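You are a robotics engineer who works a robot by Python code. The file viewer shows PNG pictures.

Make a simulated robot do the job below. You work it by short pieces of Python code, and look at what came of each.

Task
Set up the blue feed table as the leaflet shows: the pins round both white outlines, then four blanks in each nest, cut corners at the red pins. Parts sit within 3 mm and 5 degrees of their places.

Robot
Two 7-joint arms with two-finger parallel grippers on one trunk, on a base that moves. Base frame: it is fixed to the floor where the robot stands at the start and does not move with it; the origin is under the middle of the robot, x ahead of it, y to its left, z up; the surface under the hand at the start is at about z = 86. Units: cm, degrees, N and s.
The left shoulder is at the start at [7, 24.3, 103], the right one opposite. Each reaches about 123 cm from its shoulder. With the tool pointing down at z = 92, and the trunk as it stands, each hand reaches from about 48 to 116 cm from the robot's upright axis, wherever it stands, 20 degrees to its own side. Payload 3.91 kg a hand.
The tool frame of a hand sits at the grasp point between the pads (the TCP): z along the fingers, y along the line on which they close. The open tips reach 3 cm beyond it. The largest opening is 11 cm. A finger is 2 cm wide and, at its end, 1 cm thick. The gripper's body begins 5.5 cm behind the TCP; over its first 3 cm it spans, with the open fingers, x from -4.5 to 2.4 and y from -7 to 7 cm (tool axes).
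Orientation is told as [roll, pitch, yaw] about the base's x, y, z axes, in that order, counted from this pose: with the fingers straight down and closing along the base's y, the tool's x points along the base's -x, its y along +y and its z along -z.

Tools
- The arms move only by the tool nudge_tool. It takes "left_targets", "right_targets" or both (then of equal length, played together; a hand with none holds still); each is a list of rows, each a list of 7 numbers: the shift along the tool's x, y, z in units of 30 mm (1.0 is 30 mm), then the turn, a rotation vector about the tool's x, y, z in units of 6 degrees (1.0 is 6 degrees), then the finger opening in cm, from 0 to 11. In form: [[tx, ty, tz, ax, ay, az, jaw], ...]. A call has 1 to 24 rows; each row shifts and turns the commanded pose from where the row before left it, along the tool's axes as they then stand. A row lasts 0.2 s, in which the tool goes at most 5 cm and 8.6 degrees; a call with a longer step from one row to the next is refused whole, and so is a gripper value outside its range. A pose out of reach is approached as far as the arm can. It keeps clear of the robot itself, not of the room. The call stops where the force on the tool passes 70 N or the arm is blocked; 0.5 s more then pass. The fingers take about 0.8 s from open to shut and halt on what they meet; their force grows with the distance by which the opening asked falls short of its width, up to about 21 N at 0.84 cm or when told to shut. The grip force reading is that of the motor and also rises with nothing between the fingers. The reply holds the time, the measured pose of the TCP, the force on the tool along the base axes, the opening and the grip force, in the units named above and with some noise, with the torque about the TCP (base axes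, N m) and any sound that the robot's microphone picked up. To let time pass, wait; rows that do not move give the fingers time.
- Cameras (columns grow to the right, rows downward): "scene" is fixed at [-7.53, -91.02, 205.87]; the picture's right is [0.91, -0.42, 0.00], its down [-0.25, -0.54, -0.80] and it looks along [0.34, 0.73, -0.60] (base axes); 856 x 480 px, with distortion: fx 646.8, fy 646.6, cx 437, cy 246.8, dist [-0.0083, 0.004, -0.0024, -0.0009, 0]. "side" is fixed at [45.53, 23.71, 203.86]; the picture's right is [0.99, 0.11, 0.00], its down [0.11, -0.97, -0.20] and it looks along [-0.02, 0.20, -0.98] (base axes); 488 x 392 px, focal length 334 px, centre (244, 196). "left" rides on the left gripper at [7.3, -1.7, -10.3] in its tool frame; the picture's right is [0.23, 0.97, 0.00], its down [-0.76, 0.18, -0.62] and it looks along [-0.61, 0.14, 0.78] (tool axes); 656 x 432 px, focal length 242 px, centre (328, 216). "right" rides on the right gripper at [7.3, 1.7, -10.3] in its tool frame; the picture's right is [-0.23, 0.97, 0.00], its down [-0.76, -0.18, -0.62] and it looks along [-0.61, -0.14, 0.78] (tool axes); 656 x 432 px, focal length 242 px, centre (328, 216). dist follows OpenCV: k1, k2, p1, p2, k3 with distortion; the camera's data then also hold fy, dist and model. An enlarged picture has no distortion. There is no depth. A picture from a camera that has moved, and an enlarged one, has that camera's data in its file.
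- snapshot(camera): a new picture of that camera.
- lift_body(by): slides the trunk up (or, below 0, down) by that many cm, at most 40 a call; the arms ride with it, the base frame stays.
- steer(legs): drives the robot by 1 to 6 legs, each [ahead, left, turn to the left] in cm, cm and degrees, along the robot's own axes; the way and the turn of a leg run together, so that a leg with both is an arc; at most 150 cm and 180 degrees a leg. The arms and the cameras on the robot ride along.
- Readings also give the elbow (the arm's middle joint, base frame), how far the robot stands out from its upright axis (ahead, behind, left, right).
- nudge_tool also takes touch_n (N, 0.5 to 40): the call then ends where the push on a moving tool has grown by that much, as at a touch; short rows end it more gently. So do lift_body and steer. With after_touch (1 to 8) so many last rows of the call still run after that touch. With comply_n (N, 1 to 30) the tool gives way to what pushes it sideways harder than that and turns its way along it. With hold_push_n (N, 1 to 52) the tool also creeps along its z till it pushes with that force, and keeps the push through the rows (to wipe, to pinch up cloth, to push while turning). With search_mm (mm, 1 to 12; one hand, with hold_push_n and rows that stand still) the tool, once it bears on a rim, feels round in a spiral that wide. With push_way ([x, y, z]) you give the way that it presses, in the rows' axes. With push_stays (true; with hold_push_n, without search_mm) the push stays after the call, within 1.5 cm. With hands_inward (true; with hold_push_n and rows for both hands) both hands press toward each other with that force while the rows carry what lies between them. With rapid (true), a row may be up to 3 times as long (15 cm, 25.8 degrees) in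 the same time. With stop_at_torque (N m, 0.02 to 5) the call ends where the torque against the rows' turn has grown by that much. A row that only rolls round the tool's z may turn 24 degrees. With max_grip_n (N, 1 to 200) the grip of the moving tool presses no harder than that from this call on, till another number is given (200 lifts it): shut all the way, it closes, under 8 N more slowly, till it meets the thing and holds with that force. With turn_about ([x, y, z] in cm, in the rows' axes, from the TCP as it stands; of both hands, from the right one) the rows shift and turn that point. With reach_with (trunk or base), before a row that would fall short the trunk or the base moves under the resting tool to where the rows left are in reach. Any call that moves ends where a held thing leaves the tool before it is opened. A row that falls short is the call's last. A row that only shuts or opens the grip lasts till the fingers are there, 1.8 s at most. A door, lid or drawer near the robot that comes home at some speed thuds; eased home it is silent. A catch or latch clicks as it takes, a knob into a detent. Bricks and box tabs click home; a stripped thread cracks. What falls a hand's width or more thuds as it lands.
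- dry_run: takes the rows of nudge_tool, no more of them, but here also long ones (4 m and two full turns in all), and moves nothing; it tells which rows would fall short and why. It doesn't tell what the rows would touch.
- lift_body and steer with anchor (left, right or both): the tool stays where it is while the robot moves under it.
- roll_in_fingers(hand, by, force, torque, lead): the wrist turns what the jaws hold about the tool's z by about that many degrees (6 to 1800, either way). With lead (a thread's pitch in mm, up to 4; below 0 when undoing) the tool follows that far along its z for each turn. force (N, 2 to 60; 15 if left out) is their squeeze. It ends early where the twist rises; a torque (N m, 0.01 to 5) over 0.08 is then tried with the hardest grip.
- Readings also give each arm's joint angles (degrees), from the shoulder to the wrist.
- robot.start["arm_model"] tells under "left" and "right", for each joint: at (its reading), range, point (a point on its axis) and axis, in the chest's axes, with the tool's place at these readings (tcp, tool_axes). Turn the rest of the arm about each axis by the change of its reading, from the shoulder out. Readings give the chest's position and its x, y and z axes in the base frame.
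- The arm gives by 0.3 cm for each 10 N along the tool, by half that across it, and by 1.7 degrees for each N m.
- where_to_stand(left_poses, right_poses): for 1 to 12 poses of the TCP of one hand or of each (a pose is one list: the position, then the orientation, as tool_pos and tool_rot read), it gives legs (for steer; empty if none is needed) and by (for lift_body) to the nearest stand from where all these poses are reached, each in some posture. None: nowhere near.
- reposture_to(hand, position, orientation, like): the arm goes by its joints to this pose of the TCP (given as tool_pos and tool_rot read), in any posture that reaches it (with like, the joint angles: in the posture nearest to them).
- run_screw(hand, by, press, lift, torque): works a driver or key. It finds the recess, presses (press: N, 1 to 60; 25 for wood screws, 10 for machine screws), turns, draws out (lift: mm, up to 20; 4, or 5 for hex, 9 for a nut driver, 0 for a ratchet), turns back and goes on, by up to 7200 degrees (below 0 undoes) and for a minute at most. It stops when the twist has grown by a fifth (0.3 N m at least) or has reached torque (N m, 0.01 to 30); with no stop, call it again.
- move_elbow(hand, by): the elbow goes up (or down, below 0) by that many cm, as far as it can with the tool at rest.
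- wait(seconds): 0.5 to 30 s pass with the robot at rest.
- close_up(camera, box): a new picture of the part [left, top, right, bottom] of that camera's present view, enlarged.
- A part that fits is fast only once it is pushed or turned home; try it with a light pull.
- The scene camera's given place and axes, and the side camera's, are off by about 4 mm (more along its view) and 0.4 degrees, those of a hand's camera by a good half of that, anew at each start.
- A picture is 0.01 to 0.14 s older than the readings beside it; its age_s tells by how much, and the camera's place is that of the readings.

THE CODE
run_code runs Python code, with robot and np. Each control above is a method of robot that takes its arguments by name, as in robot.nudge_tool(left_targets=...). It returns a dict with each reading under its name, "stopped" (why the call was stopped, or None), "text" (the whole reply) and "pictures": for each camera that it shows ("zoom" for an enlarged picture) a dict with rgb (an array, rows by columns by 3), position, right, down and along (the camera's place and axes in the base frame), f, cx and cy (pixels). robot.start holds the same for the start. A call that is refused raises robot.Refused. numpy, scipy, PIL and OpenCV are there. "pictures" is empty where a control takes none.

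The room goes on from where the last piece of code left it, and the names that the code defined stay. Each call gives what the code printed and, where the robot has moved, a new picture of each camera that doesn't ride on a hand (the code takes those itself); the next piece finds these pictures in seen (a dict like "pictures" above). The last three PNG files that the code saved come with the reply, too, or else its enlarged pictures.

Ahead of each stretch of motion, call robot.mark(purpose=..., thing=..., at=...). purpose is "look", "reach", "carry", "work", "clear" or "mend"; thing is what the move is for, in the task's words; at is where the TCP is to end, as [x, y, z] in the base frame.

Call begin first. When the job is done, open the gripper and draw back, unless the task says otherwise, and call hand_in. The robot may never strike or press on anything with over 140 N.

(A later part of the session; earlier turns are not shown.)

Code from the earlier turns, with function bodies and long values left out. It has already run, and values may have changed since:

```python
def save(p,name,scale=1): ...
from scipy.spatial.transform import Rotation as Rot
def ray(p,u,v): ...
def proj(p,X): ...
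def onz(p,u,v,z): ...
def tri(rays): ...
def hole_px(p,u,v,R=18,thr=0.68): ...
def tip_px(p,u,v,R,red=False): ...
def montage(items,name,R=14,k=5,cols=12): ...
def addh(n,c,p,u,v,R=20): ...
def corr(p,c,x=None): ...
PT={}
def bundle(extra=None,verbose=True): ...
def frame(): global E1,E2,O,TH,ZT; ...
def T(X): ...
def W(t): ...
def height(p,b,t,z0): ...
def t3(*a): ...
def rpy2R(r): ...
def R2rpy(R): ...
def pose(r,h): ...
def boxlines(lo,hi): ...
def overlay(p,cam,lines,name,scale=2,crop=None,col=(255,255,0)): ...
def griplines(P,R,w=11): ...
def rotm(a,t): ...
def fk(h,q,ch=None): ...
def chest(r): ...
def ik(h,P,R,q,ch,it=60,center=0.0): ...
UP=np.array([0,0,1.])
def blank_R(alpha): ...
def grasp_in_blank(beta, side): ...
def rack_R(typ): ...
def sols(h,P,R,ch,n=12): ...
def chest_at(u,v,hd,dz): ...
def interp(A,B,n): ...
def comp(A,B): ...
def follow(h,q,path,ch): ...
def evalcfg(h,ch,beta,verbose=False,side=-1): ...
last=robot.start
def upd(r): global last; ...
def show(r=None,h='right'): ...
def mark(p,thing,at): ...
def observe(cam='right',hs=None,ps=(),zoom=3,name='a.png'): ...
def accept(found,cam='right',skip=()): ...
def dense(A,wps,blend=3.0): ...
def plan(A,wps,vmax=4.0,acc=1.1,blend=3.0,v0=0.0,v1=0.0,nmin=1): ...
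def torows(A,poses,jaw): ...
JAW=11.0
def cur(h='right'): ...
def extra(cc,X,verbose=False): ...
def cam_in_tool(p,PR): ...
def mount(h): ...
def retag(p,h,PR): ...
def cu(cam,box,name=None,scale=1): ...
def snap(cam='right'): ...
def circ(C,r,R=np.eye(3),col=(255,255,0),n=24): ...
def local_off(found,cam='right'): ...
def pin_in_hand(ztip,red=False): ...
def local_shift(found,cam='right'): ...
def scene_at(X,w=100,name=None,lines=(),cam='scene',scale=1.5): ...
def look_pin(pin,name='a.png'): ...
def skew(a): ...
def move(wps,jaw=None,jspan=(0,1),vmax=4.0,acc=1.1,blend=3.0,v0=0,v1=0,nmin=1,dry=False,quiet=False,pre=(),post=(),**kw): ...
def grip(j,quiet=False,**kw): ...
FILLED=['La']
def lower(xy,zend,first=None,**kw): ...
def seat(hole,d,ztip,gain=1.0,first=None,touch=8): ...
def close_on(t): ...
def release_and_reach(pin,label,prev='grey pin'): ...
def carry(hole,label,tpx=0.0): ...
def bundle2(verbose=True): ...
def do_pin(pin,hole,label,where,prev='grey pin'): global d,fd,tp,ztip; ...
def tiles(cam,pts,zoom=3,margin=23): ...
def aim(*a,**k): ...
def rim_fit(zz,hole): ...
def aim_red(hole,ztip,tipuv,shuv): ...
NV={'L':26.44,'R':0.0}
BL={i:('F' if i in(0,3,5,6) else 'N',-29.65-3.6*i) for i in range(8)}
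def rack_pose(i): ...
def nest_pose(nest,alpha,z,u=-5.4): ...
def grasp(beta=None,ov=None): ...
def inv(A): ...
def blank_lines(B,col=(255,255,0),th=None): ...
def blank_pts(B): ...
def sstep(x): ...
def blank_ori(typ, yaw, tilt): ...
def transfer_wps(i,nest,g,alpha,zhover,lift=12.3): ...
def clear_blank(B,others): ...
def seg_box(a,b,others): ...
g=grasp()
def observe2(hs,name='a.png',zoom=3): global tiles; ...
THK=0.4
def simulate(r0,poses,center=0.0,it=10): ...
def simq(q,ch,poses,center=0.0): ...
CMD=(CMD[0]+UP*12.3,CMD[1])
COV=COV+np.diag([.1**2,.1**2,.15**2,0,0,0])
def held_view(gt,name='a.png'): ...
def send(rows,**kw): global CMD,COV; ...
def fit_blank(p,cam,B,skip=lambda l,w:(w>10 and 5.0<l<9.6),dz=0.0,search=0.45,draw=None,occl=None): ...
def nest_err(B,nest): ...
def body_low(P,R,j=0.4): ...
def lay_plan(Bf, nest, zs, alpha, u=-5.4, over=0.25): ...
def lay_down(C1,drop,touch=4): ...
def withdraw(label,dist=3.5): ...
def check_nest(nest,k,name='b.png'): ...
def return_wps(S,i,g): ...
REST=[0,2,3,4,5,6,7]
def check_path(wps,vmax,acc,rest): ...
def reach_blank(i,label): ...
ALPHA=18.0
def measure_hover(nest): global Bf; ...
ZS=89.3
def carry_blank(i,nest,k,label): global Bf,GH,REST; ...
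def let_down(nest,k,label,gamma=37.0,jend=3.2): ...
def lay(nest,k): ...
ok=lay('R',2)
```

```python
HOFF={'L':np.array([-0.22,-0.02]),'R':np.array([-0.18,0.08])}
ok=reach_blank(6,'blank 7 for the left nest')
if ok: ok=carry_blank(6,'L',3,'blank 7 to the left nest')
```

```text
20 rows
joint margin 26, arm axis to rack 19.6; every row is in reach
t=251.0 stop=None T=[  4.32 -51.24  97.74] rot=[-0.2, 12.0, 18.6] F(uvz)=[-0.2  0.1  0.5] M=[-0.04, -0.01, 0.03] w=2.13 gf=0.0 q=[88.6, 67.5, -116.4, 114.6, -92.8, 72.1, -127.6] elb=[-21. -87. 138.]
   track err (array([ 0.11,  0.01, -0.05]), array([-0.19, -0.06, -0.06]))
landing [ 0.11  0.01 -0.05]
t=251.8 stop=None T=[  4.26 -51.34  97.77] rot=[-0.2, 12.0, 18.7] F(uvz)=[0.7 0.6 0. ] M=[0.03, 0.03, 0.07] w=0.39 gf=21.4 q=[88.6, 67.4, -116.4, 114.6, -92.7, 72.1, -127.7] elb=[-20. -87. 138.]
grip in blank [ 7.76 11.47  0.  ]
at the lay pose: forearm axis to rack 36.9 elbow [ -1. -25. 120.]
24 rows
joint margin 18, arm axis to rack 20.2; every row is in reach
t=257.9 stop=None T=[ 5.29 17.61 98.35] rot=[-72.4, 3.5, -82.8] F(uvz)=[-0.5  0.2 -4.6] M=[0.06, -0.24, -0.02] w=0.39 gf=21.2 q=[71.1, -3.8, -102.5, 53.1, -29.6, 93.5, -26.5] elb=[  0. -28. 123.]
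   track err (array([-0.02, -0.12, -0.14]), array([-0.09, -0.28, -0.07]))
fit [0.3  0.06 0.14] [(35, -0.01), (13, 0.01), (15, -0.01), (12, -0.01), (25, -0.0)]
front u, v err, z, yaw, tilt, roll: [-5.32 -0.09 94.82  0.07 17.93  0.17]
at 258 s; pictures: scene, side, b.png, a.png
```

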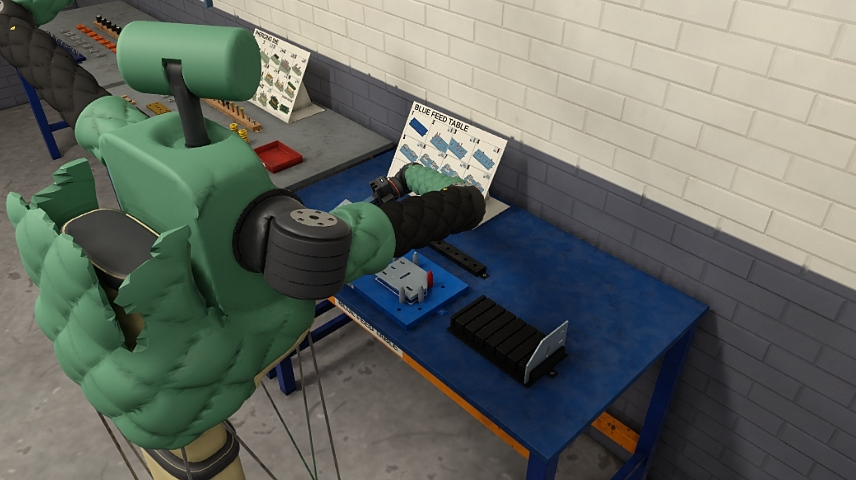

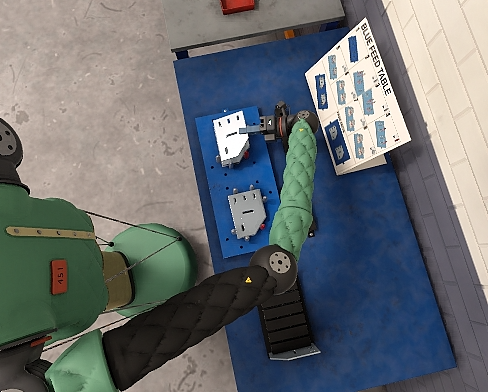

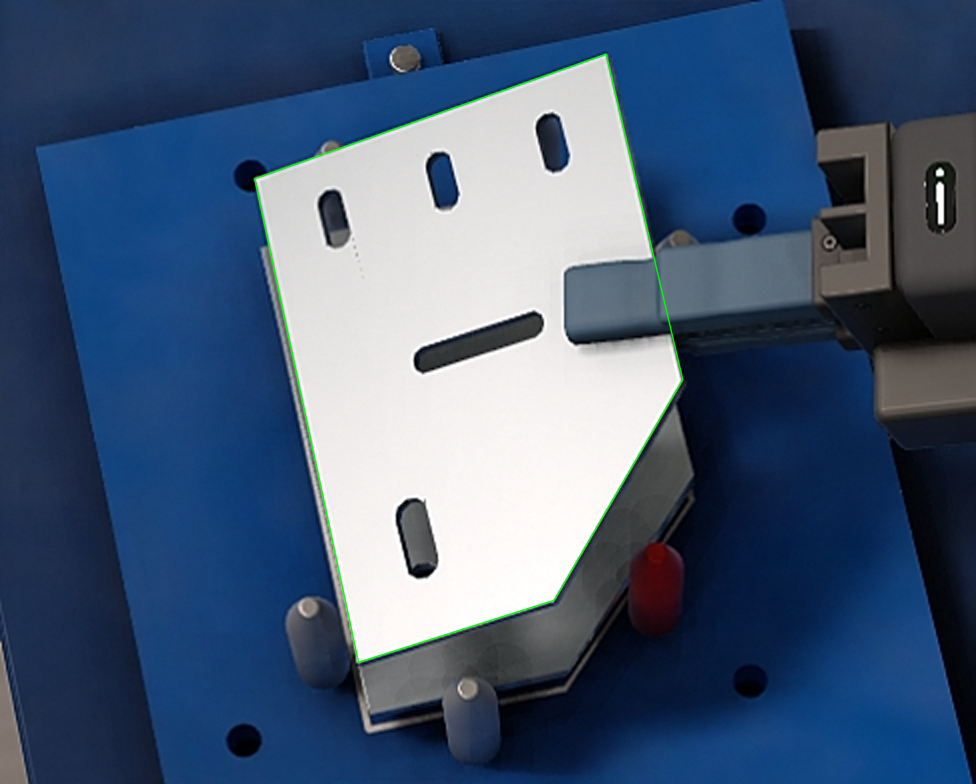

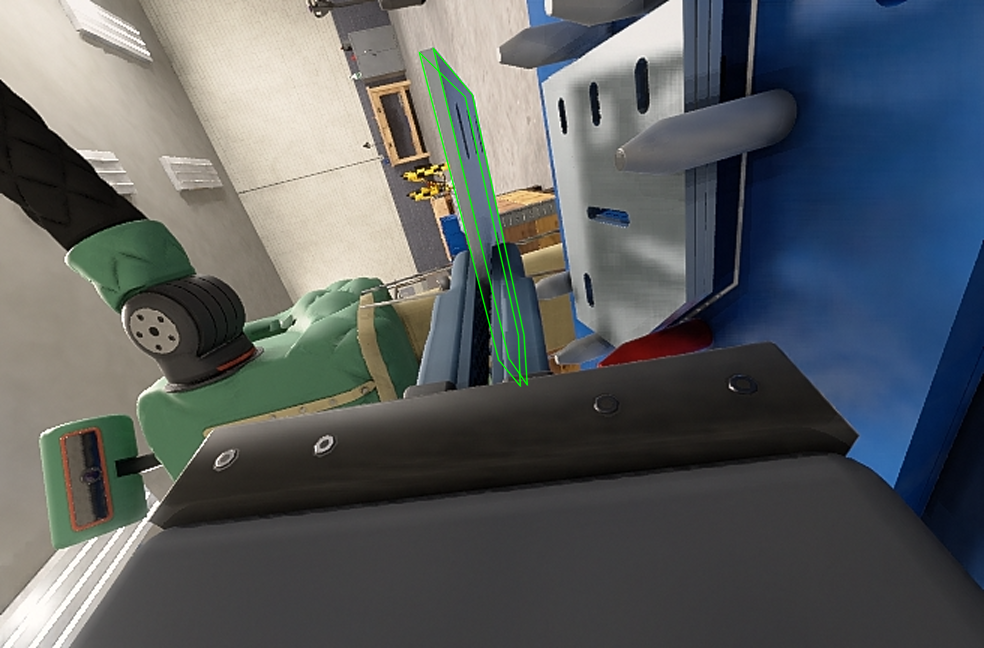

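```python
ok=lay('L',3)
if ok: x=let_down('L',3,'blank 7',gamma=36.0)
```

```text
t=260.3 stop=None T=[ 5.39 17.81 94.28] rot=[-72.9, 3.8, -82.9] F(uvz)=[-0.  -0.3 -4.6] M=[-0.03, -0.18, -0.03] w=0.39 gf=21.3 q=[68.0, -5.9, -103.0, 47.6, -31.0, 95.2, -29.7] elb=[ -1. -27. 120.]
front edge z 90.83 rest 90.7
before release [-5.43  0.02 90.83 -0.01 17.5  -0.22]
finger/body lows [[11.56, 14.31, 93.11], [3.37, 17.45, 90.75], [3.7, 19.41, 91.0]] stack top 90.5
t=263.6 stop=None T=[ 7.75 17.63 94.7 ] rot=[-54.7, 7.1, -81.1] F(uvz)=[-0.3 -0.5 -0.3] M=[-0.01, -0.02, -0.02] w=3.21 gf=0.2 q=[74.2, -3.6, -106.7, 55.2, -40.0, 83.0, -30.9] elb=[  1. -29. 125.]
in nest: du,dv,yaw [-0.36  0.02  1.53] [(35, 0.01), (13, 0.01), (15, 0.02), (18, 0.0), (25, 0.01)]
at 264 s; pictures: scene, side, b.png, a.png
```

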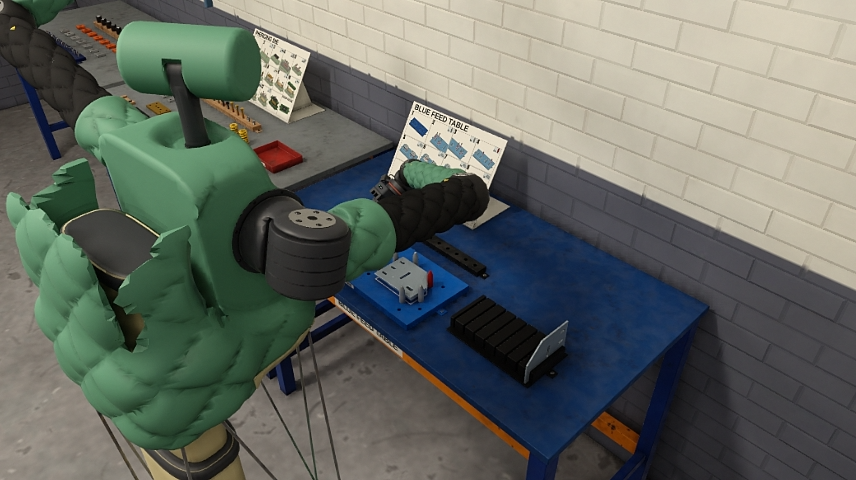

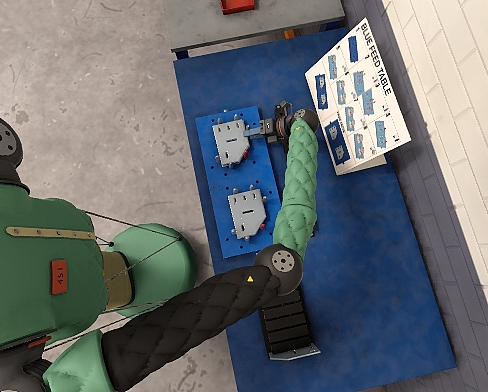

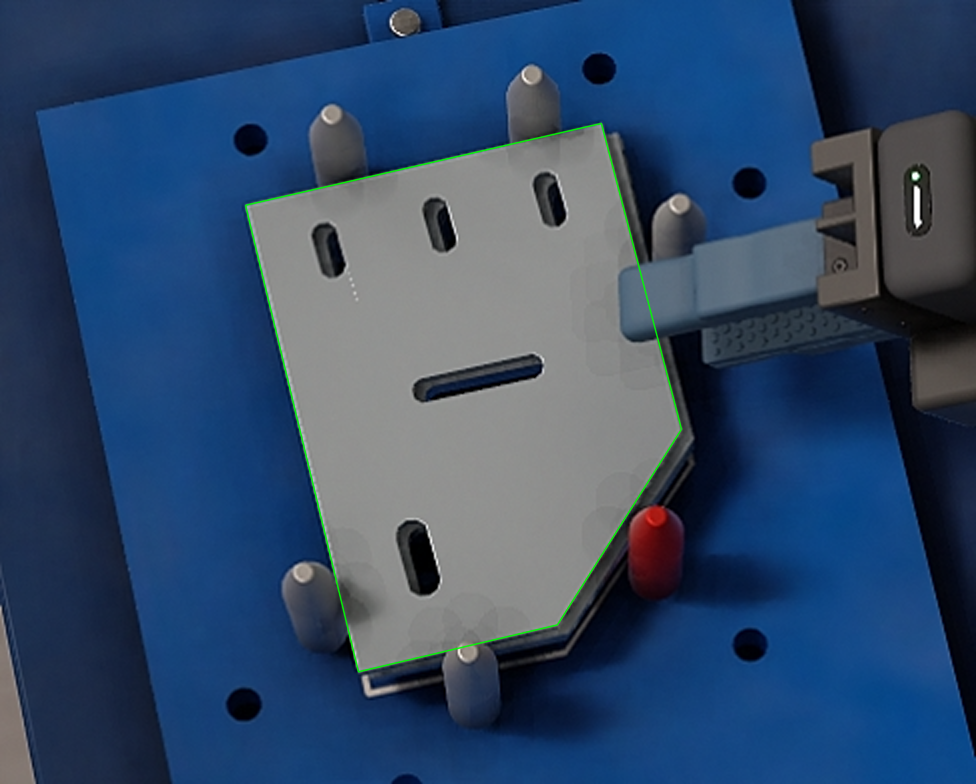

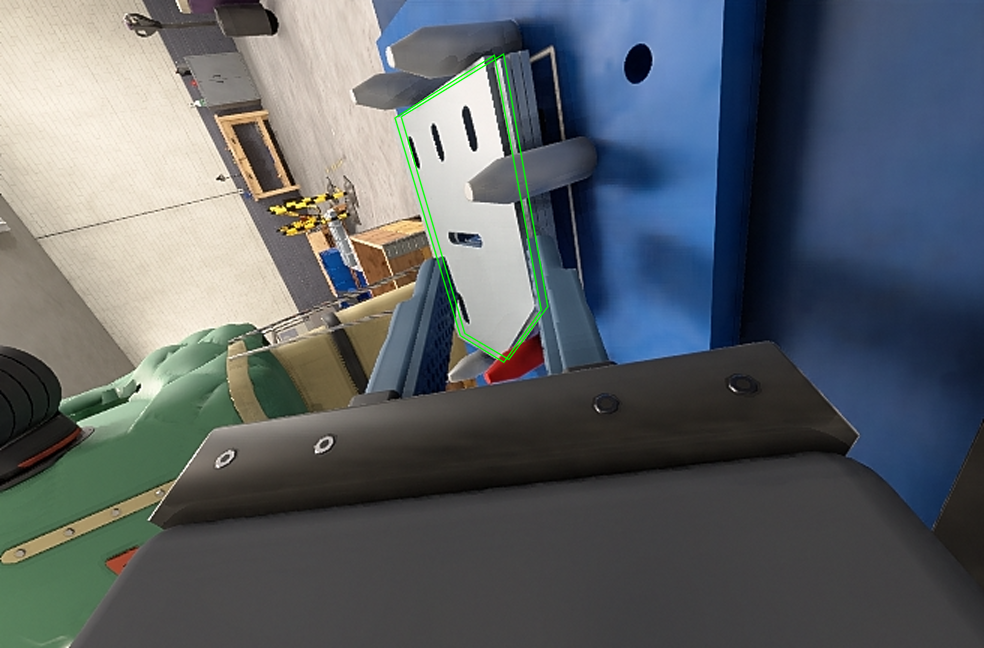

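```python
Rsq=np.array([E1,-E2,-UP]).T; print(np.linalg.det(Rsq),R2rpy(Rsq))
def square_reach(nest,label,ulow=-7.7):
    P,R=CMD; tgt=W([ulow,NV[nest]-0.925-6.0,92.7])
    R1_=Rot.from_rotvec(Rot.from_matrix(Rsq@R.T).as_rotvec()*0.25).as_matrix()@R
    wps=[(np.array([*P[:2],101.0]),R1_,3.5),(np.array([*tgt[:2],101.0]),Rsq,3.0),(tgt,Rsq)]
    ps=plan(CMD,wps,4.0,1.0); n=len(ps); lo=[]
    for k,(p,r) in enumerate(ps):
        j=JAW+(6-JAW)*np.clip(((k+1)/n-0.35)/0.35,0,1); pts=np.array([[x,y*(j/2+1),3] for x in(-1,1) for y in(-1,1)]+[[x,y*5.5,-5.5] for x in(-2.4,2.4) for y in(-1,1)]); X=T(p+pts@r.T); lo.append(X[np.argmin(X[:,2])].round(1).tolist())
    print(lo)
    if not check_path(wps,4.0,1.0,REST or [7]): return False
    mark('mend',label,tgt+E1*1.2); r=move(wps,jaw=6.0,jspan=(0.35,0.7),vmax=4.0,acc=1.0)
    return r['stopped'] is None
ok=square_reach('L','blank 7 in the left nest')
pr=snap(); P,R=cur(); overlay(pr,'right',griplines(P,R,6)[:24]+blank_lines(nest_pose('L',0,ZS+1.4,-5.5),(0,255,0))[5:],'a.png',2);
```

```text
1.0 [   0.            0.         -161.29801372]
[[6.7, 17.4, 91.0], [6.7, 17.3, 91.6], [6.8, 17.2, 92.7], [6.9, 17.1, 94.2], [7.8, 18.7, 95.9], [7.4, 18.5, 96.9], [6.2, 18.4, 97.0], [5.1, 18.1, 96.9], [3.9, 17.8, 96.8], [2.6, 17.4, 96.8], [1.3, 17.1, 96.9], [-0.1, 16.7, 97.0], [-1.6, 16.2, 97.2], [-3.1, 15.8, 97.4], [-4.8, 15.7, 97.7], [-6.5, 15.5, 96.9], [-8.7, 23.5, 93.8], [-8.7, 23.5, 91.5], [-8.7, 23.5, 90.2], [-8.7, 23.5, 89.7]]
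20 rows
joint margin -26, arm axis to rack 38.5; every row is in reach
at 264 s; pictures: scene, side, a.png
```

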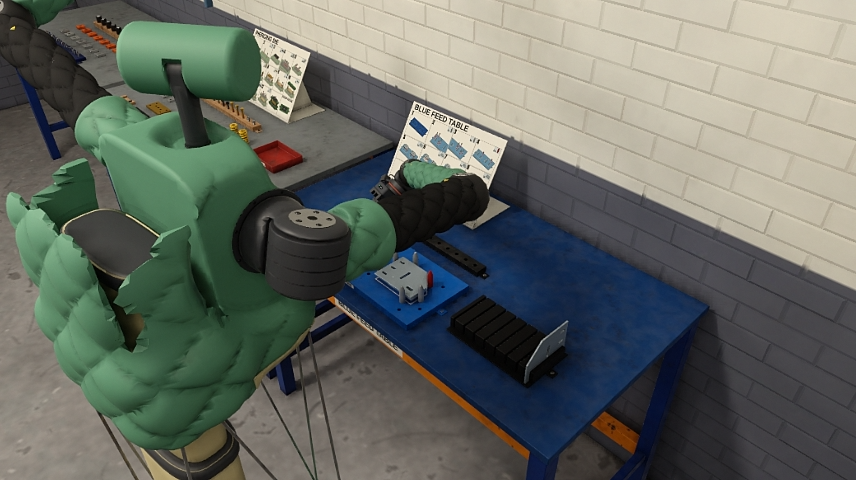

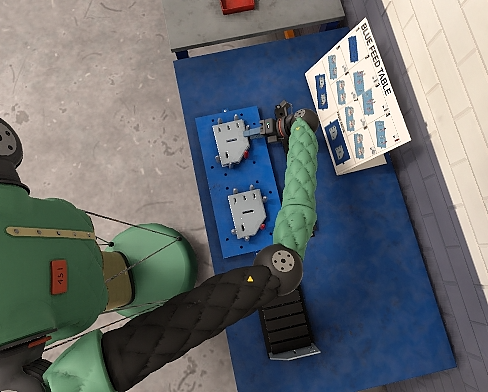

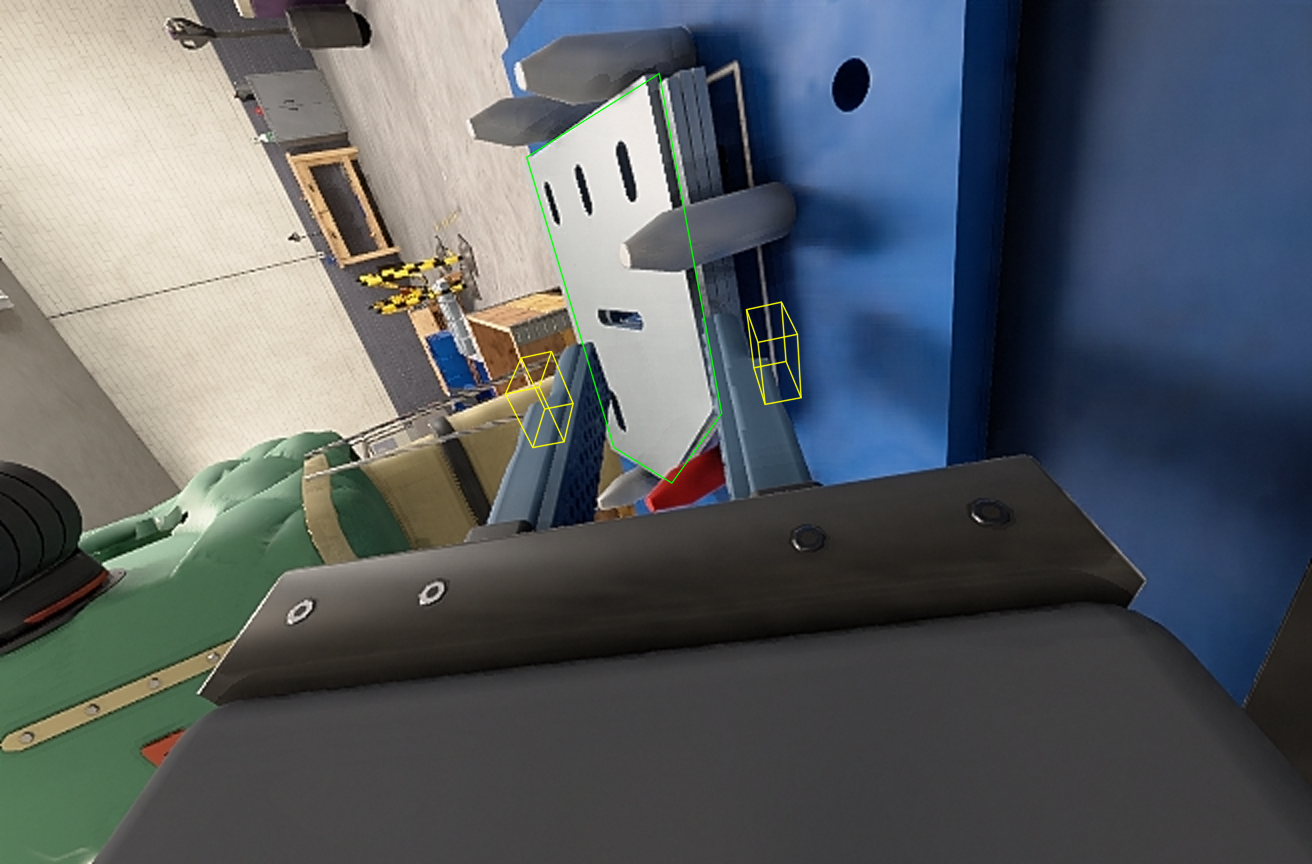

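```python
P,R=CMD; tgt=W([-7.7,NV['L']-6.925,92.7])
R1_=Rot.from_rotvec(Rot.from_matrix(Rsq@R.T).as_rotvec()*0.25).as_matrix()@R
wps=[(np.array([*P[:2],101.0]),R1_,3.5),(np.array([*tgt[:2],101.0]),Rsq,3.0),(tgt,Rsq)]
for c in(0,4):
    o=simulate(last,plan(CMD,wps,4.0,1.0),c,14)
    for x in o[::2]+o[-1:]: print(x[0].round(0),round(x[1],2),round(x[2]),T(x[3][3]).round(0))
    print()
```

```text
[  74.   -3. -107.   56.  -40.   82.  -30.] 0.0 20 [  2. -28. 125.]
[  77.   -2. -108.   61.  -40.   77.  -23.] 0.0 21 [  3. -30. 128.]
[  82.    1. -110.   69.  -42.   68.   -8.] 0.0 24 [  4. -32. 132.]
[  88.    1. -115.   77.  -45.   57.    8.] 0.0 24 [  5. -33. 137.]
[  94.   -1. -121.   85.  -48.   47.   27.] 0.0 22 [  4. -31. 143.]
[ 102.   -6. -128.   90.  -51.   38.   47.] 0.0 17 [  3. -26. 150.]
[ 110.  -14. -135.   94.  -51.   32.   66.] 0.0 9 [ -1. -19. 156.]
[ 117.  -23. -139.   96.  -49.   30.   83.] 0.22 0 [ -7. -12. 161.]
[ 112.  -23. -138.   95.  -63.   35.  102.] 1.36 0 [ -5. -12. 156.]
[ 106.  -23. -138.   93.  -69.   37.  105.] 0.3 0 [ -4. -12. 152.]
[ 106.  -23. -138.   92.  -70.   37.  105.] 0.11 0 [ -4. -12. 151.]

[  74.   -3. -105.   56.  -42.   83.  -29.] 0.0 20 [  1. -28. 125.]
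[  75.   -1. -104.   61.  -45.   79.  -21.] 0.0 22 [  2. -30. 126.]
[  78.    2. -103.   69.  -49.   71.   -5.] 0.0 25 [  3. -33. 129.]
[  82.    4. -105.   77.  -56.   63.   14.] 0.0 27 [  4. -35. 132.]
[  85.    4. -108.   85.  -65.   56.   35.] 0.0 27 [  5. -35. 135.]
[  88.    2. -111.   90.  -75.   53.   58.] 0.0 25 [  5. -33. 138.]
[  90.   -1. -113.   94.  -84.   56.   80.] 0.0 22 [  4. -30. 140.]
[  91.   -4. -113.   96.  -90.   62.  100.] 0.0 19 [  4. -27. 140.]
[  86.   -6. -113.   95.  -96.   67.  109.] 0.0 17 [  3. -25. 136.]
[  81.   -6. -112.   93. -101.   69.  108.] 0.0 17 [  3. -26. 131.]
[  80.   -5. -111.   92. -103.   70.  108.] 0.0 18 [  2. -27. 130.]
at 264 s; pictures: none, as the robot has not moved
```

```python
Rpin=np.array([E2,E1,-UP]).T; Rnear=np.array([-E1,E2,-UP]).T
for nm,Rq in(('left',Rpin),('near',Rnear)):
    R1_=Rot.from_rotvec(Rot.from_matrix(Rq@R.T).as_rotvec()*0.25).as_matrix()@R
    wps=[(np.array([*P[:2],100.0]),R1_,3.5),(np.array([*tgt[:2],100.0]),Rq,3.0),(tgt,Rq)]
    A7=comp(rack_pose(7),g)
    ps=plan(CMD,wps,4.0,1.0); n=len(ps); ps+=plan((tgt,Rq),[(tgt+UP*7.5,Rq),(A7[0]+UP*7,A7[1]),A7],4.5,1.15)
    o=simulate(last,ps,0,14); print(nm,n,len(ps)-n)
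    for x in o[:n:3]+[o[n-1]]+o[n::4]+o[-1:]: print(x[0].round(0),round(x[1],2),round(x[2]),T(x[3][3]).round(0))
```

```text
left 14 24
[  75.   -3. -107.   56.  -40.   82.  -31.] 0.0 20 [  2. -28. 126.]
[  82.   -2. -109.   66.  -46.   75.  -25.] 0.0 21 [  3. -30. 132.]
[  92.   -4. -117.   83.  -60.   60.   -9.] 0.0 19 [  4. -28. 141.]
[ 103.  -14. -126.   95.  -76.   49.   15.] 0.0 9 [  0. -19. 150.]
[ 100.  -17. -131.   93.  -81.   46.   18.] 0.0 6 [ -1. -17. 147.]
[  99.  -17. -131.   92.  -81.   46.   18.] 0.0 6 [ -1. -17. 147.]
[ 100.  -17. -131.   93.  -80.   46.   18.] 0.0 6 [ -1. -17. 147.]
[ 108.  -10. -130.  104.  -81.   45.   28.] 0.0 13 [  0. -23. 155.]
[ 115.    2. -140.  120.  -95.   36.   55.] 0.0 7 [  1. -35. 161.]
[ 117.   22. -147.  129. -110.   39.   72.] 0.17 0 [ -1. -54. 161.]
[ 117.   52. -147.  131. -114.   50.   69.] 0.01 0 [-12. -78. 154.]
[ 118.   74. -147.  126. -114.   55.   64.] 0.0 0 [-27. -90. 146.]
[ 112.   71. -147.  124. -119.   51.   67.] 0.0 0 [-25. -89. 145.]
near 21 30
[  74.   -4. -107.   55.  -40.   83.  -31.] 0.0 19 [  2. -28. 125.]
[  77.   -4. -107.   57.  -44.   85.  -39.] 0.0 19 [  2. -27. 128.]
[  82.   -5. -108.   64.  -52.   85.  -50.] 0.0 18 [  3. -27. 132.]
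[  85.   -5. -110.   73.  -62.   80.  -59.] 0.0 18 [  3. -26. 135.]
[  88.   -6. -112.   83.  -73.   74.  -65.] 0.0 17 [  3. -26. 137.]
[  91.   -7. -114.   92.  -85.   67.  -70.] 0.0 16 [  3. -25. 140.]
[  89.   -9. -119.   93.  -94.   62.  -71.] 0.0 14 [  3. -23. 138.]
[  88.   -9. -120.   92.  -95.   61.  -71.] 0.0 14 [  2. -23. 137.]
[  88.   -9. -119.   93.  -94.   61.  -71.] 0.0 14 [  2. -23. 137.]
[  94.   -2. -116.  103.  -93.   62.  -56.] 0.0 21 [  4. -30. 143.]
[  96.   12. -119.  115. -102.   59.  -23.] 0.0 28 [  5. -43. 144.]
[  96.   28. -121.  125. -110.   59.    6.] 0.0 19 [  2. -57. 144.]
[  96.   44. -122.  130. -116.   61.   30.] 0.0 14 [ -5. -71. 143.]
[  96.   61. -122.  132. -118.   63.   48.] 0.0 12 [-15. -83. 142.]
[  97.   75. -121.  130. -116.   65.   64.] 0.0 14 [-26. -89. 141.]
[  94.   77. -124.  124. -119.   58.   62.] 0.0 20 [-28. -90. 140.]
[  93.   77. -124.  124. -120.   58.   63.] 0.0 20 [-28. -90. 140.]
at 264 s; pictures: none, as the robot has not moved
```

```python
REST=[7]
ok=reach_blank(7,'blank 8 for the right nest')
if ok: ok=carry_blank(7,'R',3,'blank 8 to the right nest')
```

```text
23 rows
joint margin -0, arm axis to rack 19.7; every row is in reach
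path not run
at 264 s; pictures: scene, side
```

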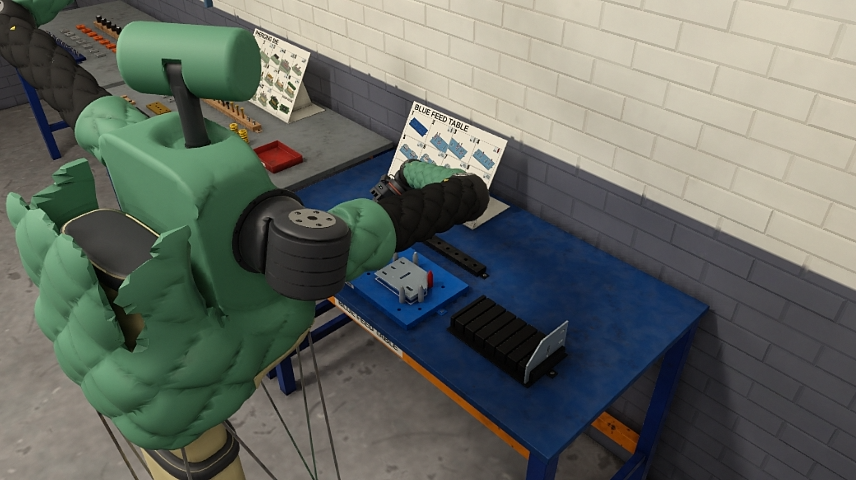

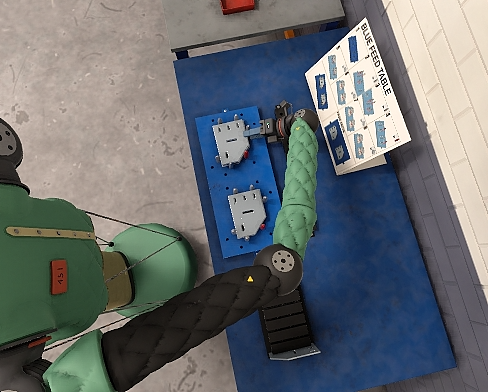

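```python
def return_wps2(S,i,g,yaw0,yaw1,t0,t1,da=9):
    A=comp(rack_pose(i),g); typ=BL[i][0]; top=A[0]+UP*7.0
    Rb=S[1]@g[1].T; a0=np.degrees(np.arcsin(Rb[2,1])); a1=a0+da; p0=np.array([*(S[0]+E1*0.3)[:2],99.5])
    wps=[(p0,blank_ori(typ,1,a1)@g[1],3.5)]
    mix=lambda x:0.5*sstep(x)+0.5*np.clip(x,0,1)
    for s in np.linspace(0,1,11)[1:-1]:
        R=blank_ori(typ,1-mix((s-yaw0)/(yaw1-yaw0)),a1+(90-a1)*mix((s-t0)/(t1-t0)))@g[1]; e=sstep(s)*0.5+0.5*s; p=p0+(top-p0)*e; p[2]=p0[2]+(top[2]-p0[2])*np.sin(min(1,s/0.5)*np.pi/2)
        wps.append((p,R,3.0))
    return wps+[(top,A[1],2.5),A]
for prm in((0.08,1,0,1,9),(0.3,1,0,0.7,9),(0.0,0.7,0.3,1,0),(0.0,1,0.3,1,0),(0.35,1,0,0.5,5)):
    w=return_wps2(CMD,7,g,*prm); ps=plan(CMD,w,4.5,1.15); o=simulate(last,ps,0,12)
    print(prm,len(ps),'margin',round(min(x[2]-10*x[1] for x in o)),'max elbow z',round(max(x[3][3][2] for x in o)),o[-1][0].round(0))
```

```text
(0.08, 1, 0, 1, 9) 23 margin 0 max elbow z 154 [ 112.   71. -147.  124. -119.   51.   67.]
(0.3, 1, 0, 0.7, 9) 23 margin 0 max elbow z 153 [ 112.   71. -147.  124. -119.   51.   67.]
(0.0, 0.7, 0.3, 1, 0) 23 margin -666 max elbow z 186 [ 112.   71. -147.  124.   61.  -51. -113.]
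(0.0, 1, 0.3, 1, 0) 23 margin 0 max elbow z 150 [ 112.   71. -147.  124. -119.   51.   67.]
(0.35, 1, 0, 0.5, 5) 24 margin 0 max elbow z 154 [ 112.   71. -147.  124. -119.   51.   67.]
at 264 s; pictures: none, as the robot has not moved
```

```python
mark('reach','blank 8 for the right nest',comp(rack_pose(7),g)[0])
r=upd(robot.move_elbow(hand='right',by=-9)); show(r); print(T(CMD[0]).round(2))
COV=COV+np.diag([.08**2]*3+[np.radians(.2)**2]*3)
ok=reach_blank(7,'blank 8 for the right nest')
```

```text
t=264.9 stop=None T=[ 7.75 17.62 94.62] rot=[-54.7, 7.1, -81.1] F(uvz)=[ 1.2 -0.6 -1.2] M=[-0.04, -0.02, -0.03] w=3.21 gf=0.0 q=[61.2, -2.8, -81.3, 55.0, -65.9, 94.0, -22.6] elb=[ -3. -30. 116.]
[ 7.68 17.76 94.7 ]
23 rows
joint margin 16, arm axis to rack 19.7; every row is in reach
t=270.6 stop=None T=[  3.8  -54.88  97.69] rot=[0.1, 11.9, -161.3] F(uvz)=[ 0.2 -0.6 -0.5] M=[-0.01, 0.02, 0.03] w=2.12 gf=0.1 q=[57.7, 77.8, -84.6, 123.1, -121.4, 65.3, 58.2] elb=[-31. -91. 133.]
   track err (array([-0.  , -0.03, -0.1 ]), array([-0.12,  0.06, -0.02]))
landing [-0.   -0.03 -0.1 ]
at 271 s; pictures: scene, side, a.png
```

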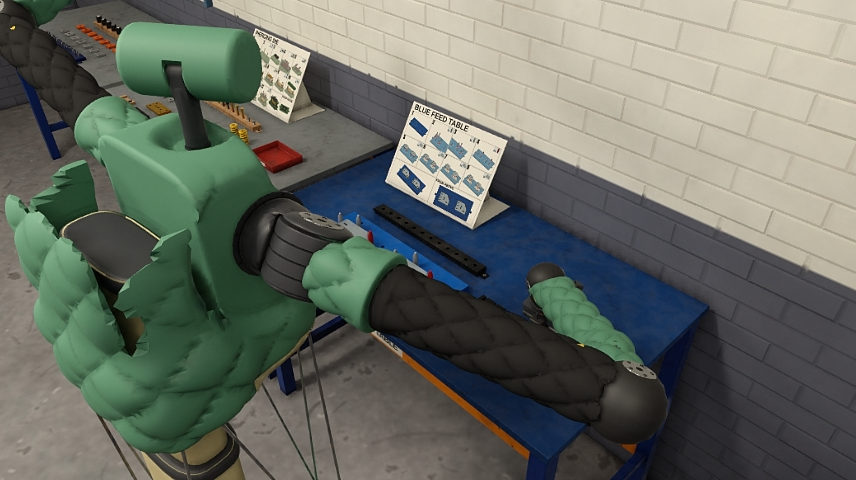

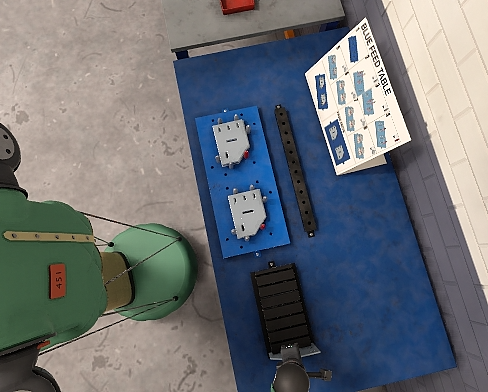

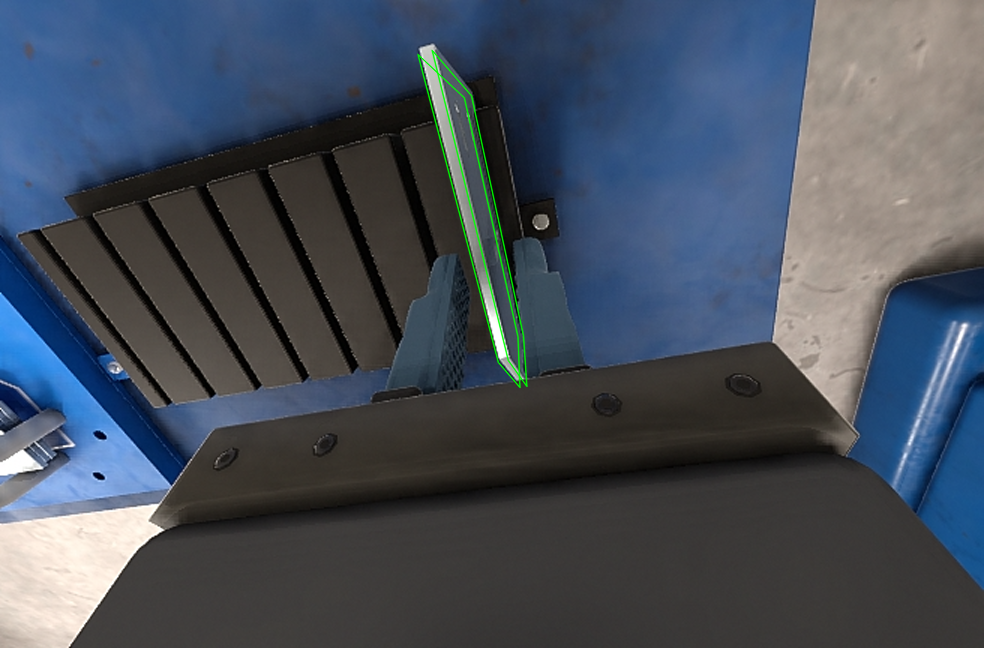

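```python
i,nest,k=7,'R',3
p0=comp(inv(rack_pose(i)),cur())[0]; grip(0)
assert 0.25<last['right_grip_width']<0.5
REST=[]
p1=comp(inv(rack_pose(i)),cur())[0]; p=(p0+p1+g[0])/3*[1,1,0]+[0.09,0,0]; GH=(p,g[1])
A,wps=transfer_wps(i,nest,GH,ALPHA-0.3,95.0,lift=9.3); off=HOFF[nest][0]*E1+HOFF[nest][1]*E2
wps=[(CMD[0]+UP*7.8,CMD[1],2.0)]+[(w[0]+off*(n+1)/len(wps[1:]),)+tuple(w[1:]) for n,w in enumerate(wps[1:])]
print([round(float(T(blank_pts(comp(q_,inv(GH))))[:,2].min()),1) for q_ in plan(CMD,wps,4.5,1.15)])
if check_path(wps,4.5,1.15,REST):
    mark('carry','blank 8 to the right nest',wps[-1][0]-UP*(95-ZS-THK*k)); r=move(wps,vmax=4.5,acc=1.15); measure_hover(nest)
```

```text
t=271.2 stop=None T=[  3.83 -54.87  97.69] rot=[0.2, 11.8, -161.3] F(uvz)=[ 1.2 -0.3  0.3] M=[-0.04, 0.03, 0.0] w=0.37 gf=20.7 q=[57.7, 77.7, -84.6, 123.1, -121.4, 65.5, 58.2] elb=[-31. -91. 133.]
[86.8, 88.4, 91.1, 94.6, 96.3, 96.7, 96.9, 97.1, 97.4, 97.6, 97.8, 97.9, 98.0, 98.1, 98.2, 98.2, 98.0, 97.6, 96.9, 96.0, 95.3, 95.0]
22 rows
joint margin 14, arm axis to rack 99.0; every row is in reach
t=276.1 stop=None T=[ 5.38 -8.63 98.42] rot=[-72.1, 3.6, -82.7] F(uvz)=[ 0.5 -0.5 -3.9] M=[0.04, -0.25, 0.03] w=0.4 gf=21.2 q=[59.4, 23.9, -82.7, 79.5, -47.6, 100.9, -18.9] elb=[ -4. -55. 115.]
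   track err (array([ 0.08, -0.  , -0.05]), array([ 0.05, -0.56,  0.01]))
fit [ 0.03  0.06 -0.16] [(35, -0.01), (13, -0.01), (15, -0.03), (12, -0.05), (25, -0.01)]
front u, v err, z, yaw, tilt, roll: [-5.44  0.14 94.84 -0.15 18.25  0.14]
at 276 s; pictures: scene, side, b.png, a.png
```

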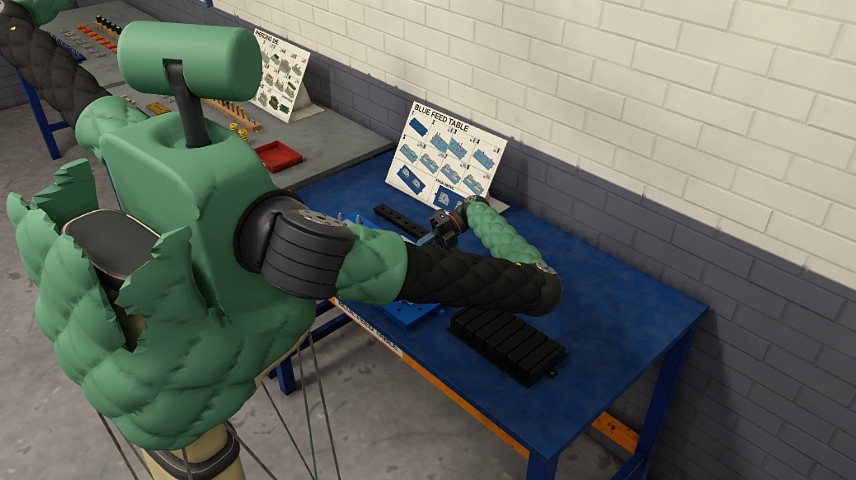

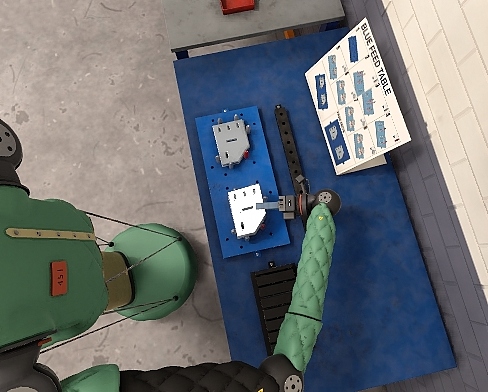

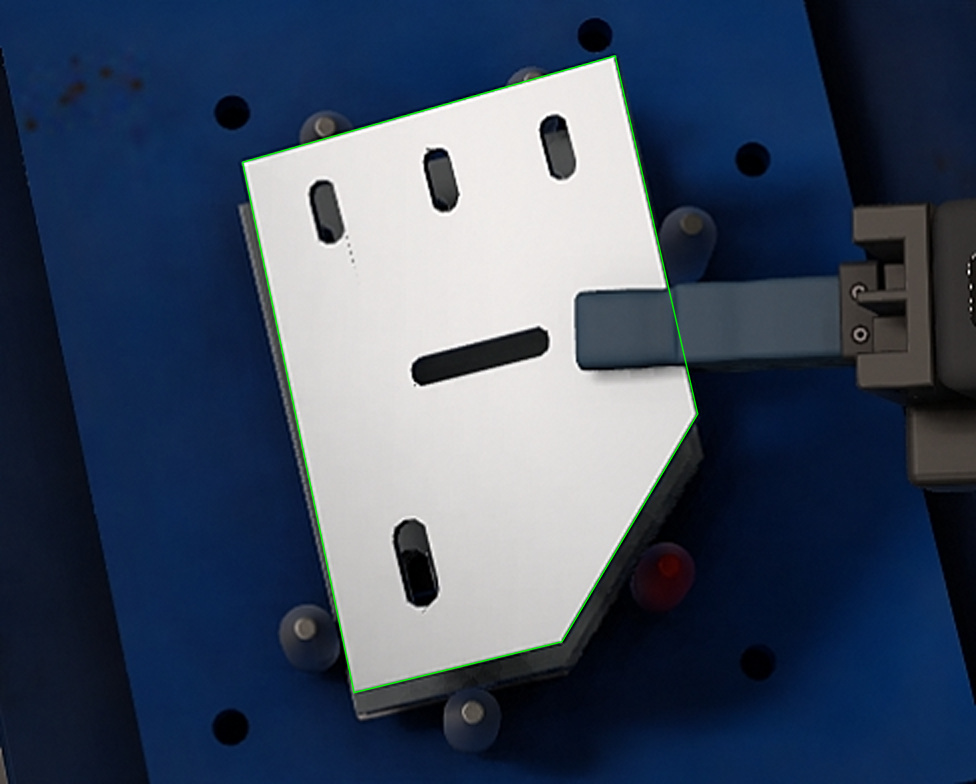

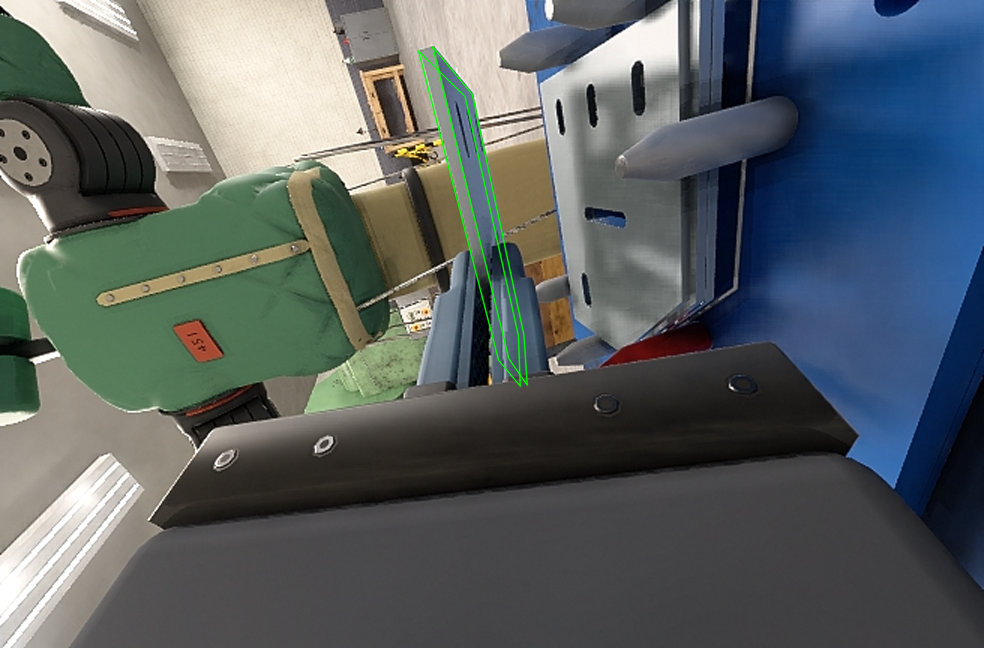

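```python
ok=lay('R',3)
if ok: x=let_down('R',3,'blank 8',gamma=32.0)
```

```text
t=278.5 stop=None T=[ 5.31 -8.61 94.18] rot=[-72.7, 3.5, -82.6] F(uvz)=[ 0.6 -0.7 -1.5] M=[-0.07, -0.02, 0.06] w=0.4 gf=20.8 q=[57.4, 22.4, -83.5, 75.5, -49.2, 101.6, -22.2] elb=[ -4. -53. 114.]
front edge z 90.72 rest 90.7
before release [-5.51  0.05 90.72 -0.09 17.64  0.11]
finger/body lows [[11.68, -12.22, 92.59], [3.33, -9.1, 90.8], [3.68, -7.15, 91.02]] stack top 90.5
t=281.6 stop=None T=[ 8.07 -8.68 94.51] rot=[-58.4, 6.2, -81.4] F(uvz)=[ 0.7 -0.4  0.1] M=[0.01, -0.03, 0.0] w=3.24 gf=0.0 q=[60.6, 23.7, -83.8, 78.5, -59.3, 95.9, -24.7] elb=[ -3. -54. 116.]
in nest: du,dv,yaw [ 0.1  -0.02  0.49] [(35, 0.0), (13, 0.01), (15, 0.01), (18, -0.0), (25, 0.0)]
at 282 s; pictures: scene, side, b.png, a.png
```

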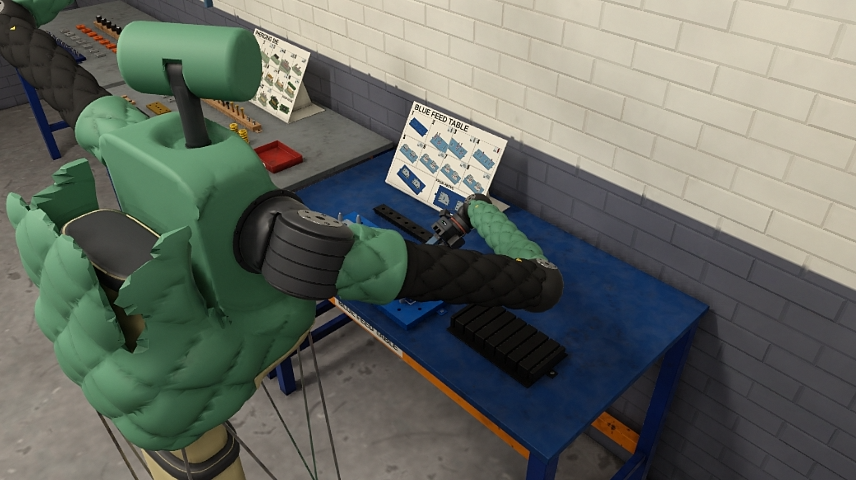

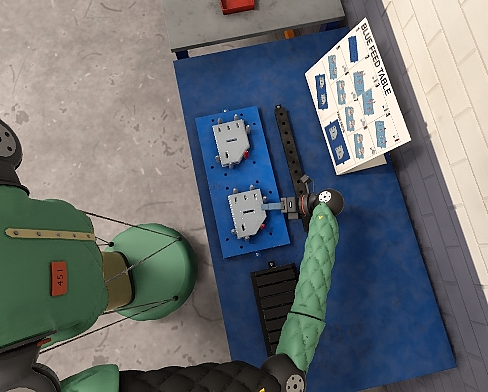

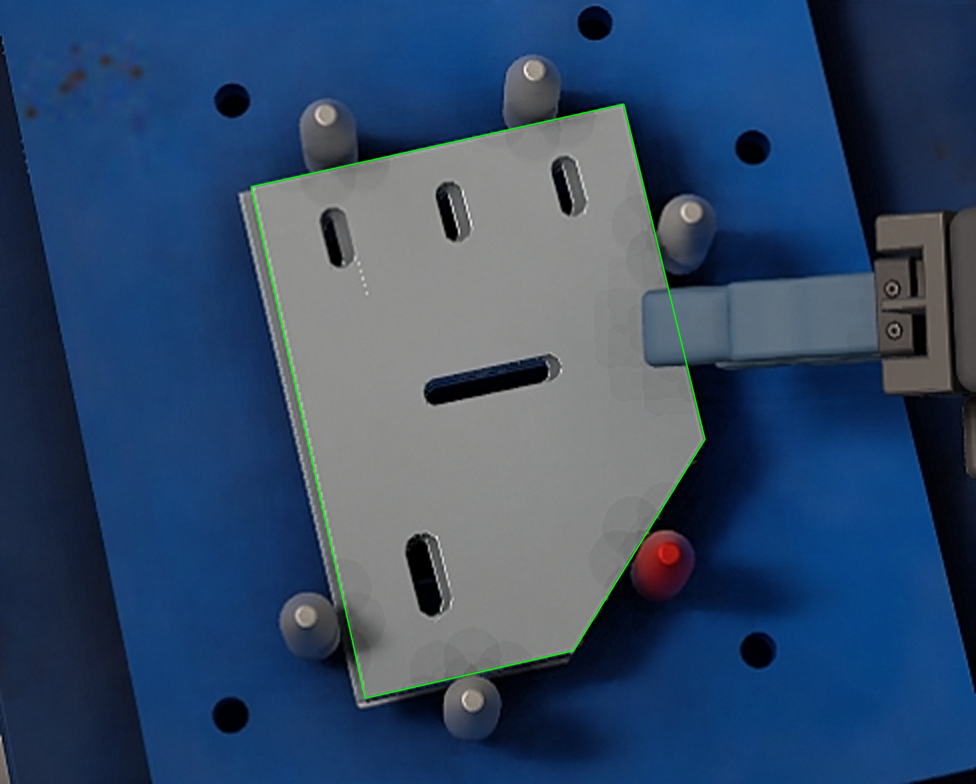

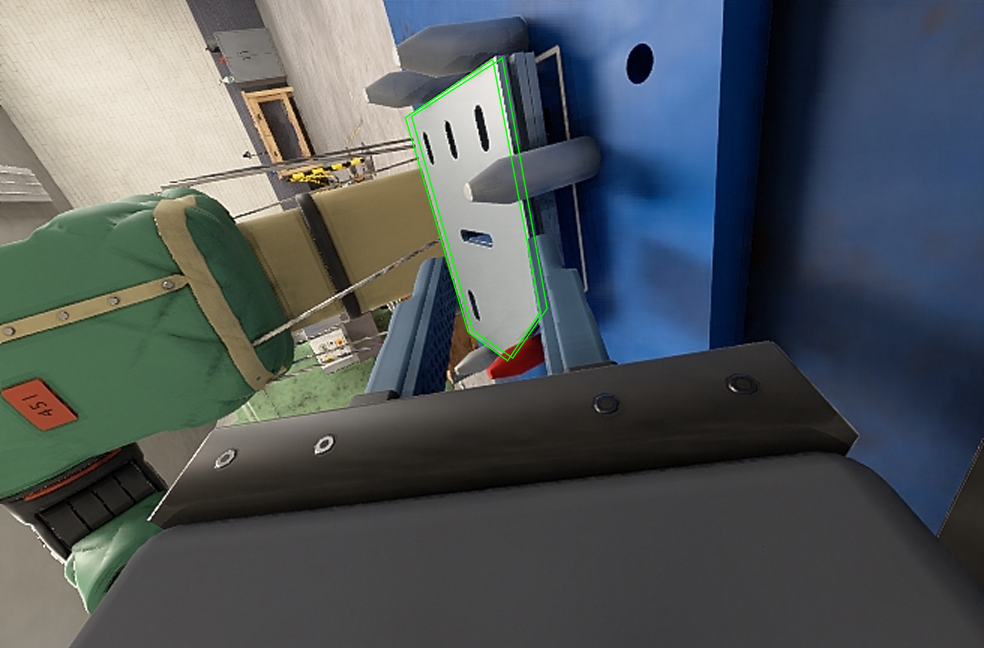

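```python
P,R=CMD; tgt=W([-7.6,NV['R']-6.925,92.7])
R1_=Rot.from_rotvec(Rot.from_matrix(Rnear@R.T).as_rotvec()*0.2).as_matrix()@R
wps=[(np.array([*P[:2],100.5]),R1_,3.5),(np.array([*tgt[:2],100.5]),Rnear,3.0),(tgt,Rnear)]
ps=plan(CMD,wps,4.3,1.1); n=len(ps); lo=[]
pinsT=T(np.array([PT[h] for h in FILLED]))
for k,(p,r) in enumerate(ps):
    j=JAW+(6-JAW)*np.clip(((k+1)/n-0.4)/0.35,0,1)
    pts=np.array([[x,y*(j/2+t_),z_] for x in(-1,1) for y in(-1,1) for t_ in(0,1.5) for z_ in(3,1,-1,-3)]+[[x,y*5.5,-5.5] for x in(-4.5,2.4) for y in(-1,0,1)]+[[7.3+a,1.7+b,-10.3+c] for a in(-2.5,2.5) for b in(-2.5,2.5) for c in(-2.5,2.5)]); X=T(p+pts@r.T)
    d=np.hypot(np.maximum(np.linalg.norm(X[:,None,:2]-pinsT[None,:,:2],axis=2)-0.8,0),np.maximum(X[:,None,2]-93.55,0)).min(); lo.append((round(float(X[:,2].min()),1),round(float(d),1)))
print(lo)
o=simulate(last,ps+plan((tgt,Rnear),[(W([-9.4,-4,92.7]),Rnear),(W([-9.4,19.5,92.7]),Rnear),(W([-6.5,19.5,92.7]),Rnear)]),0,12)
print([round(x[2]-10*x[1]) for x in o],o[n-1][0].round(0),o[-1][0].round(0),T(o[-1][3][3]).round(0))
print(move(wps,vmax=4.3,acc=1.1,dry=True)['text'])
```

```text
[(90.6, 1.4), (91.3, 1.4), (92.5, 1.5), (94.2, 1.8), (95.7, 2.9), (96.1, 3.2), (96.1, 3.4), (96.2, 3.6), (96.2, 3.8), (96.2, 4.4), (96.3, 5.3), (96.5, 4.8), (96.6, 4.5), (96.9, 4.4), (97.1, 4.3), (97.3, 4.1), (94.3, 1.6), (91.8, 1.4), (90.2, 1.4), (89.7, 1.4)]
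[19, 18, 17, 16, 15, 15, 15, 16, 17, 18, 19, 20, 22, 23, 25, 23, 23, 25, 25, 26, 26, 26, 28, 29, 29, 29, 28, 24, 22, 21, 21] [  65.   26.  -99.  118. -120.   84.  -79.] [  64.   -2.  -95.   91. -116.   86.  -79.] [ -1. -30. 117.]
20 rows
every row is in reach
at 282 s; pictures: scene, side
```

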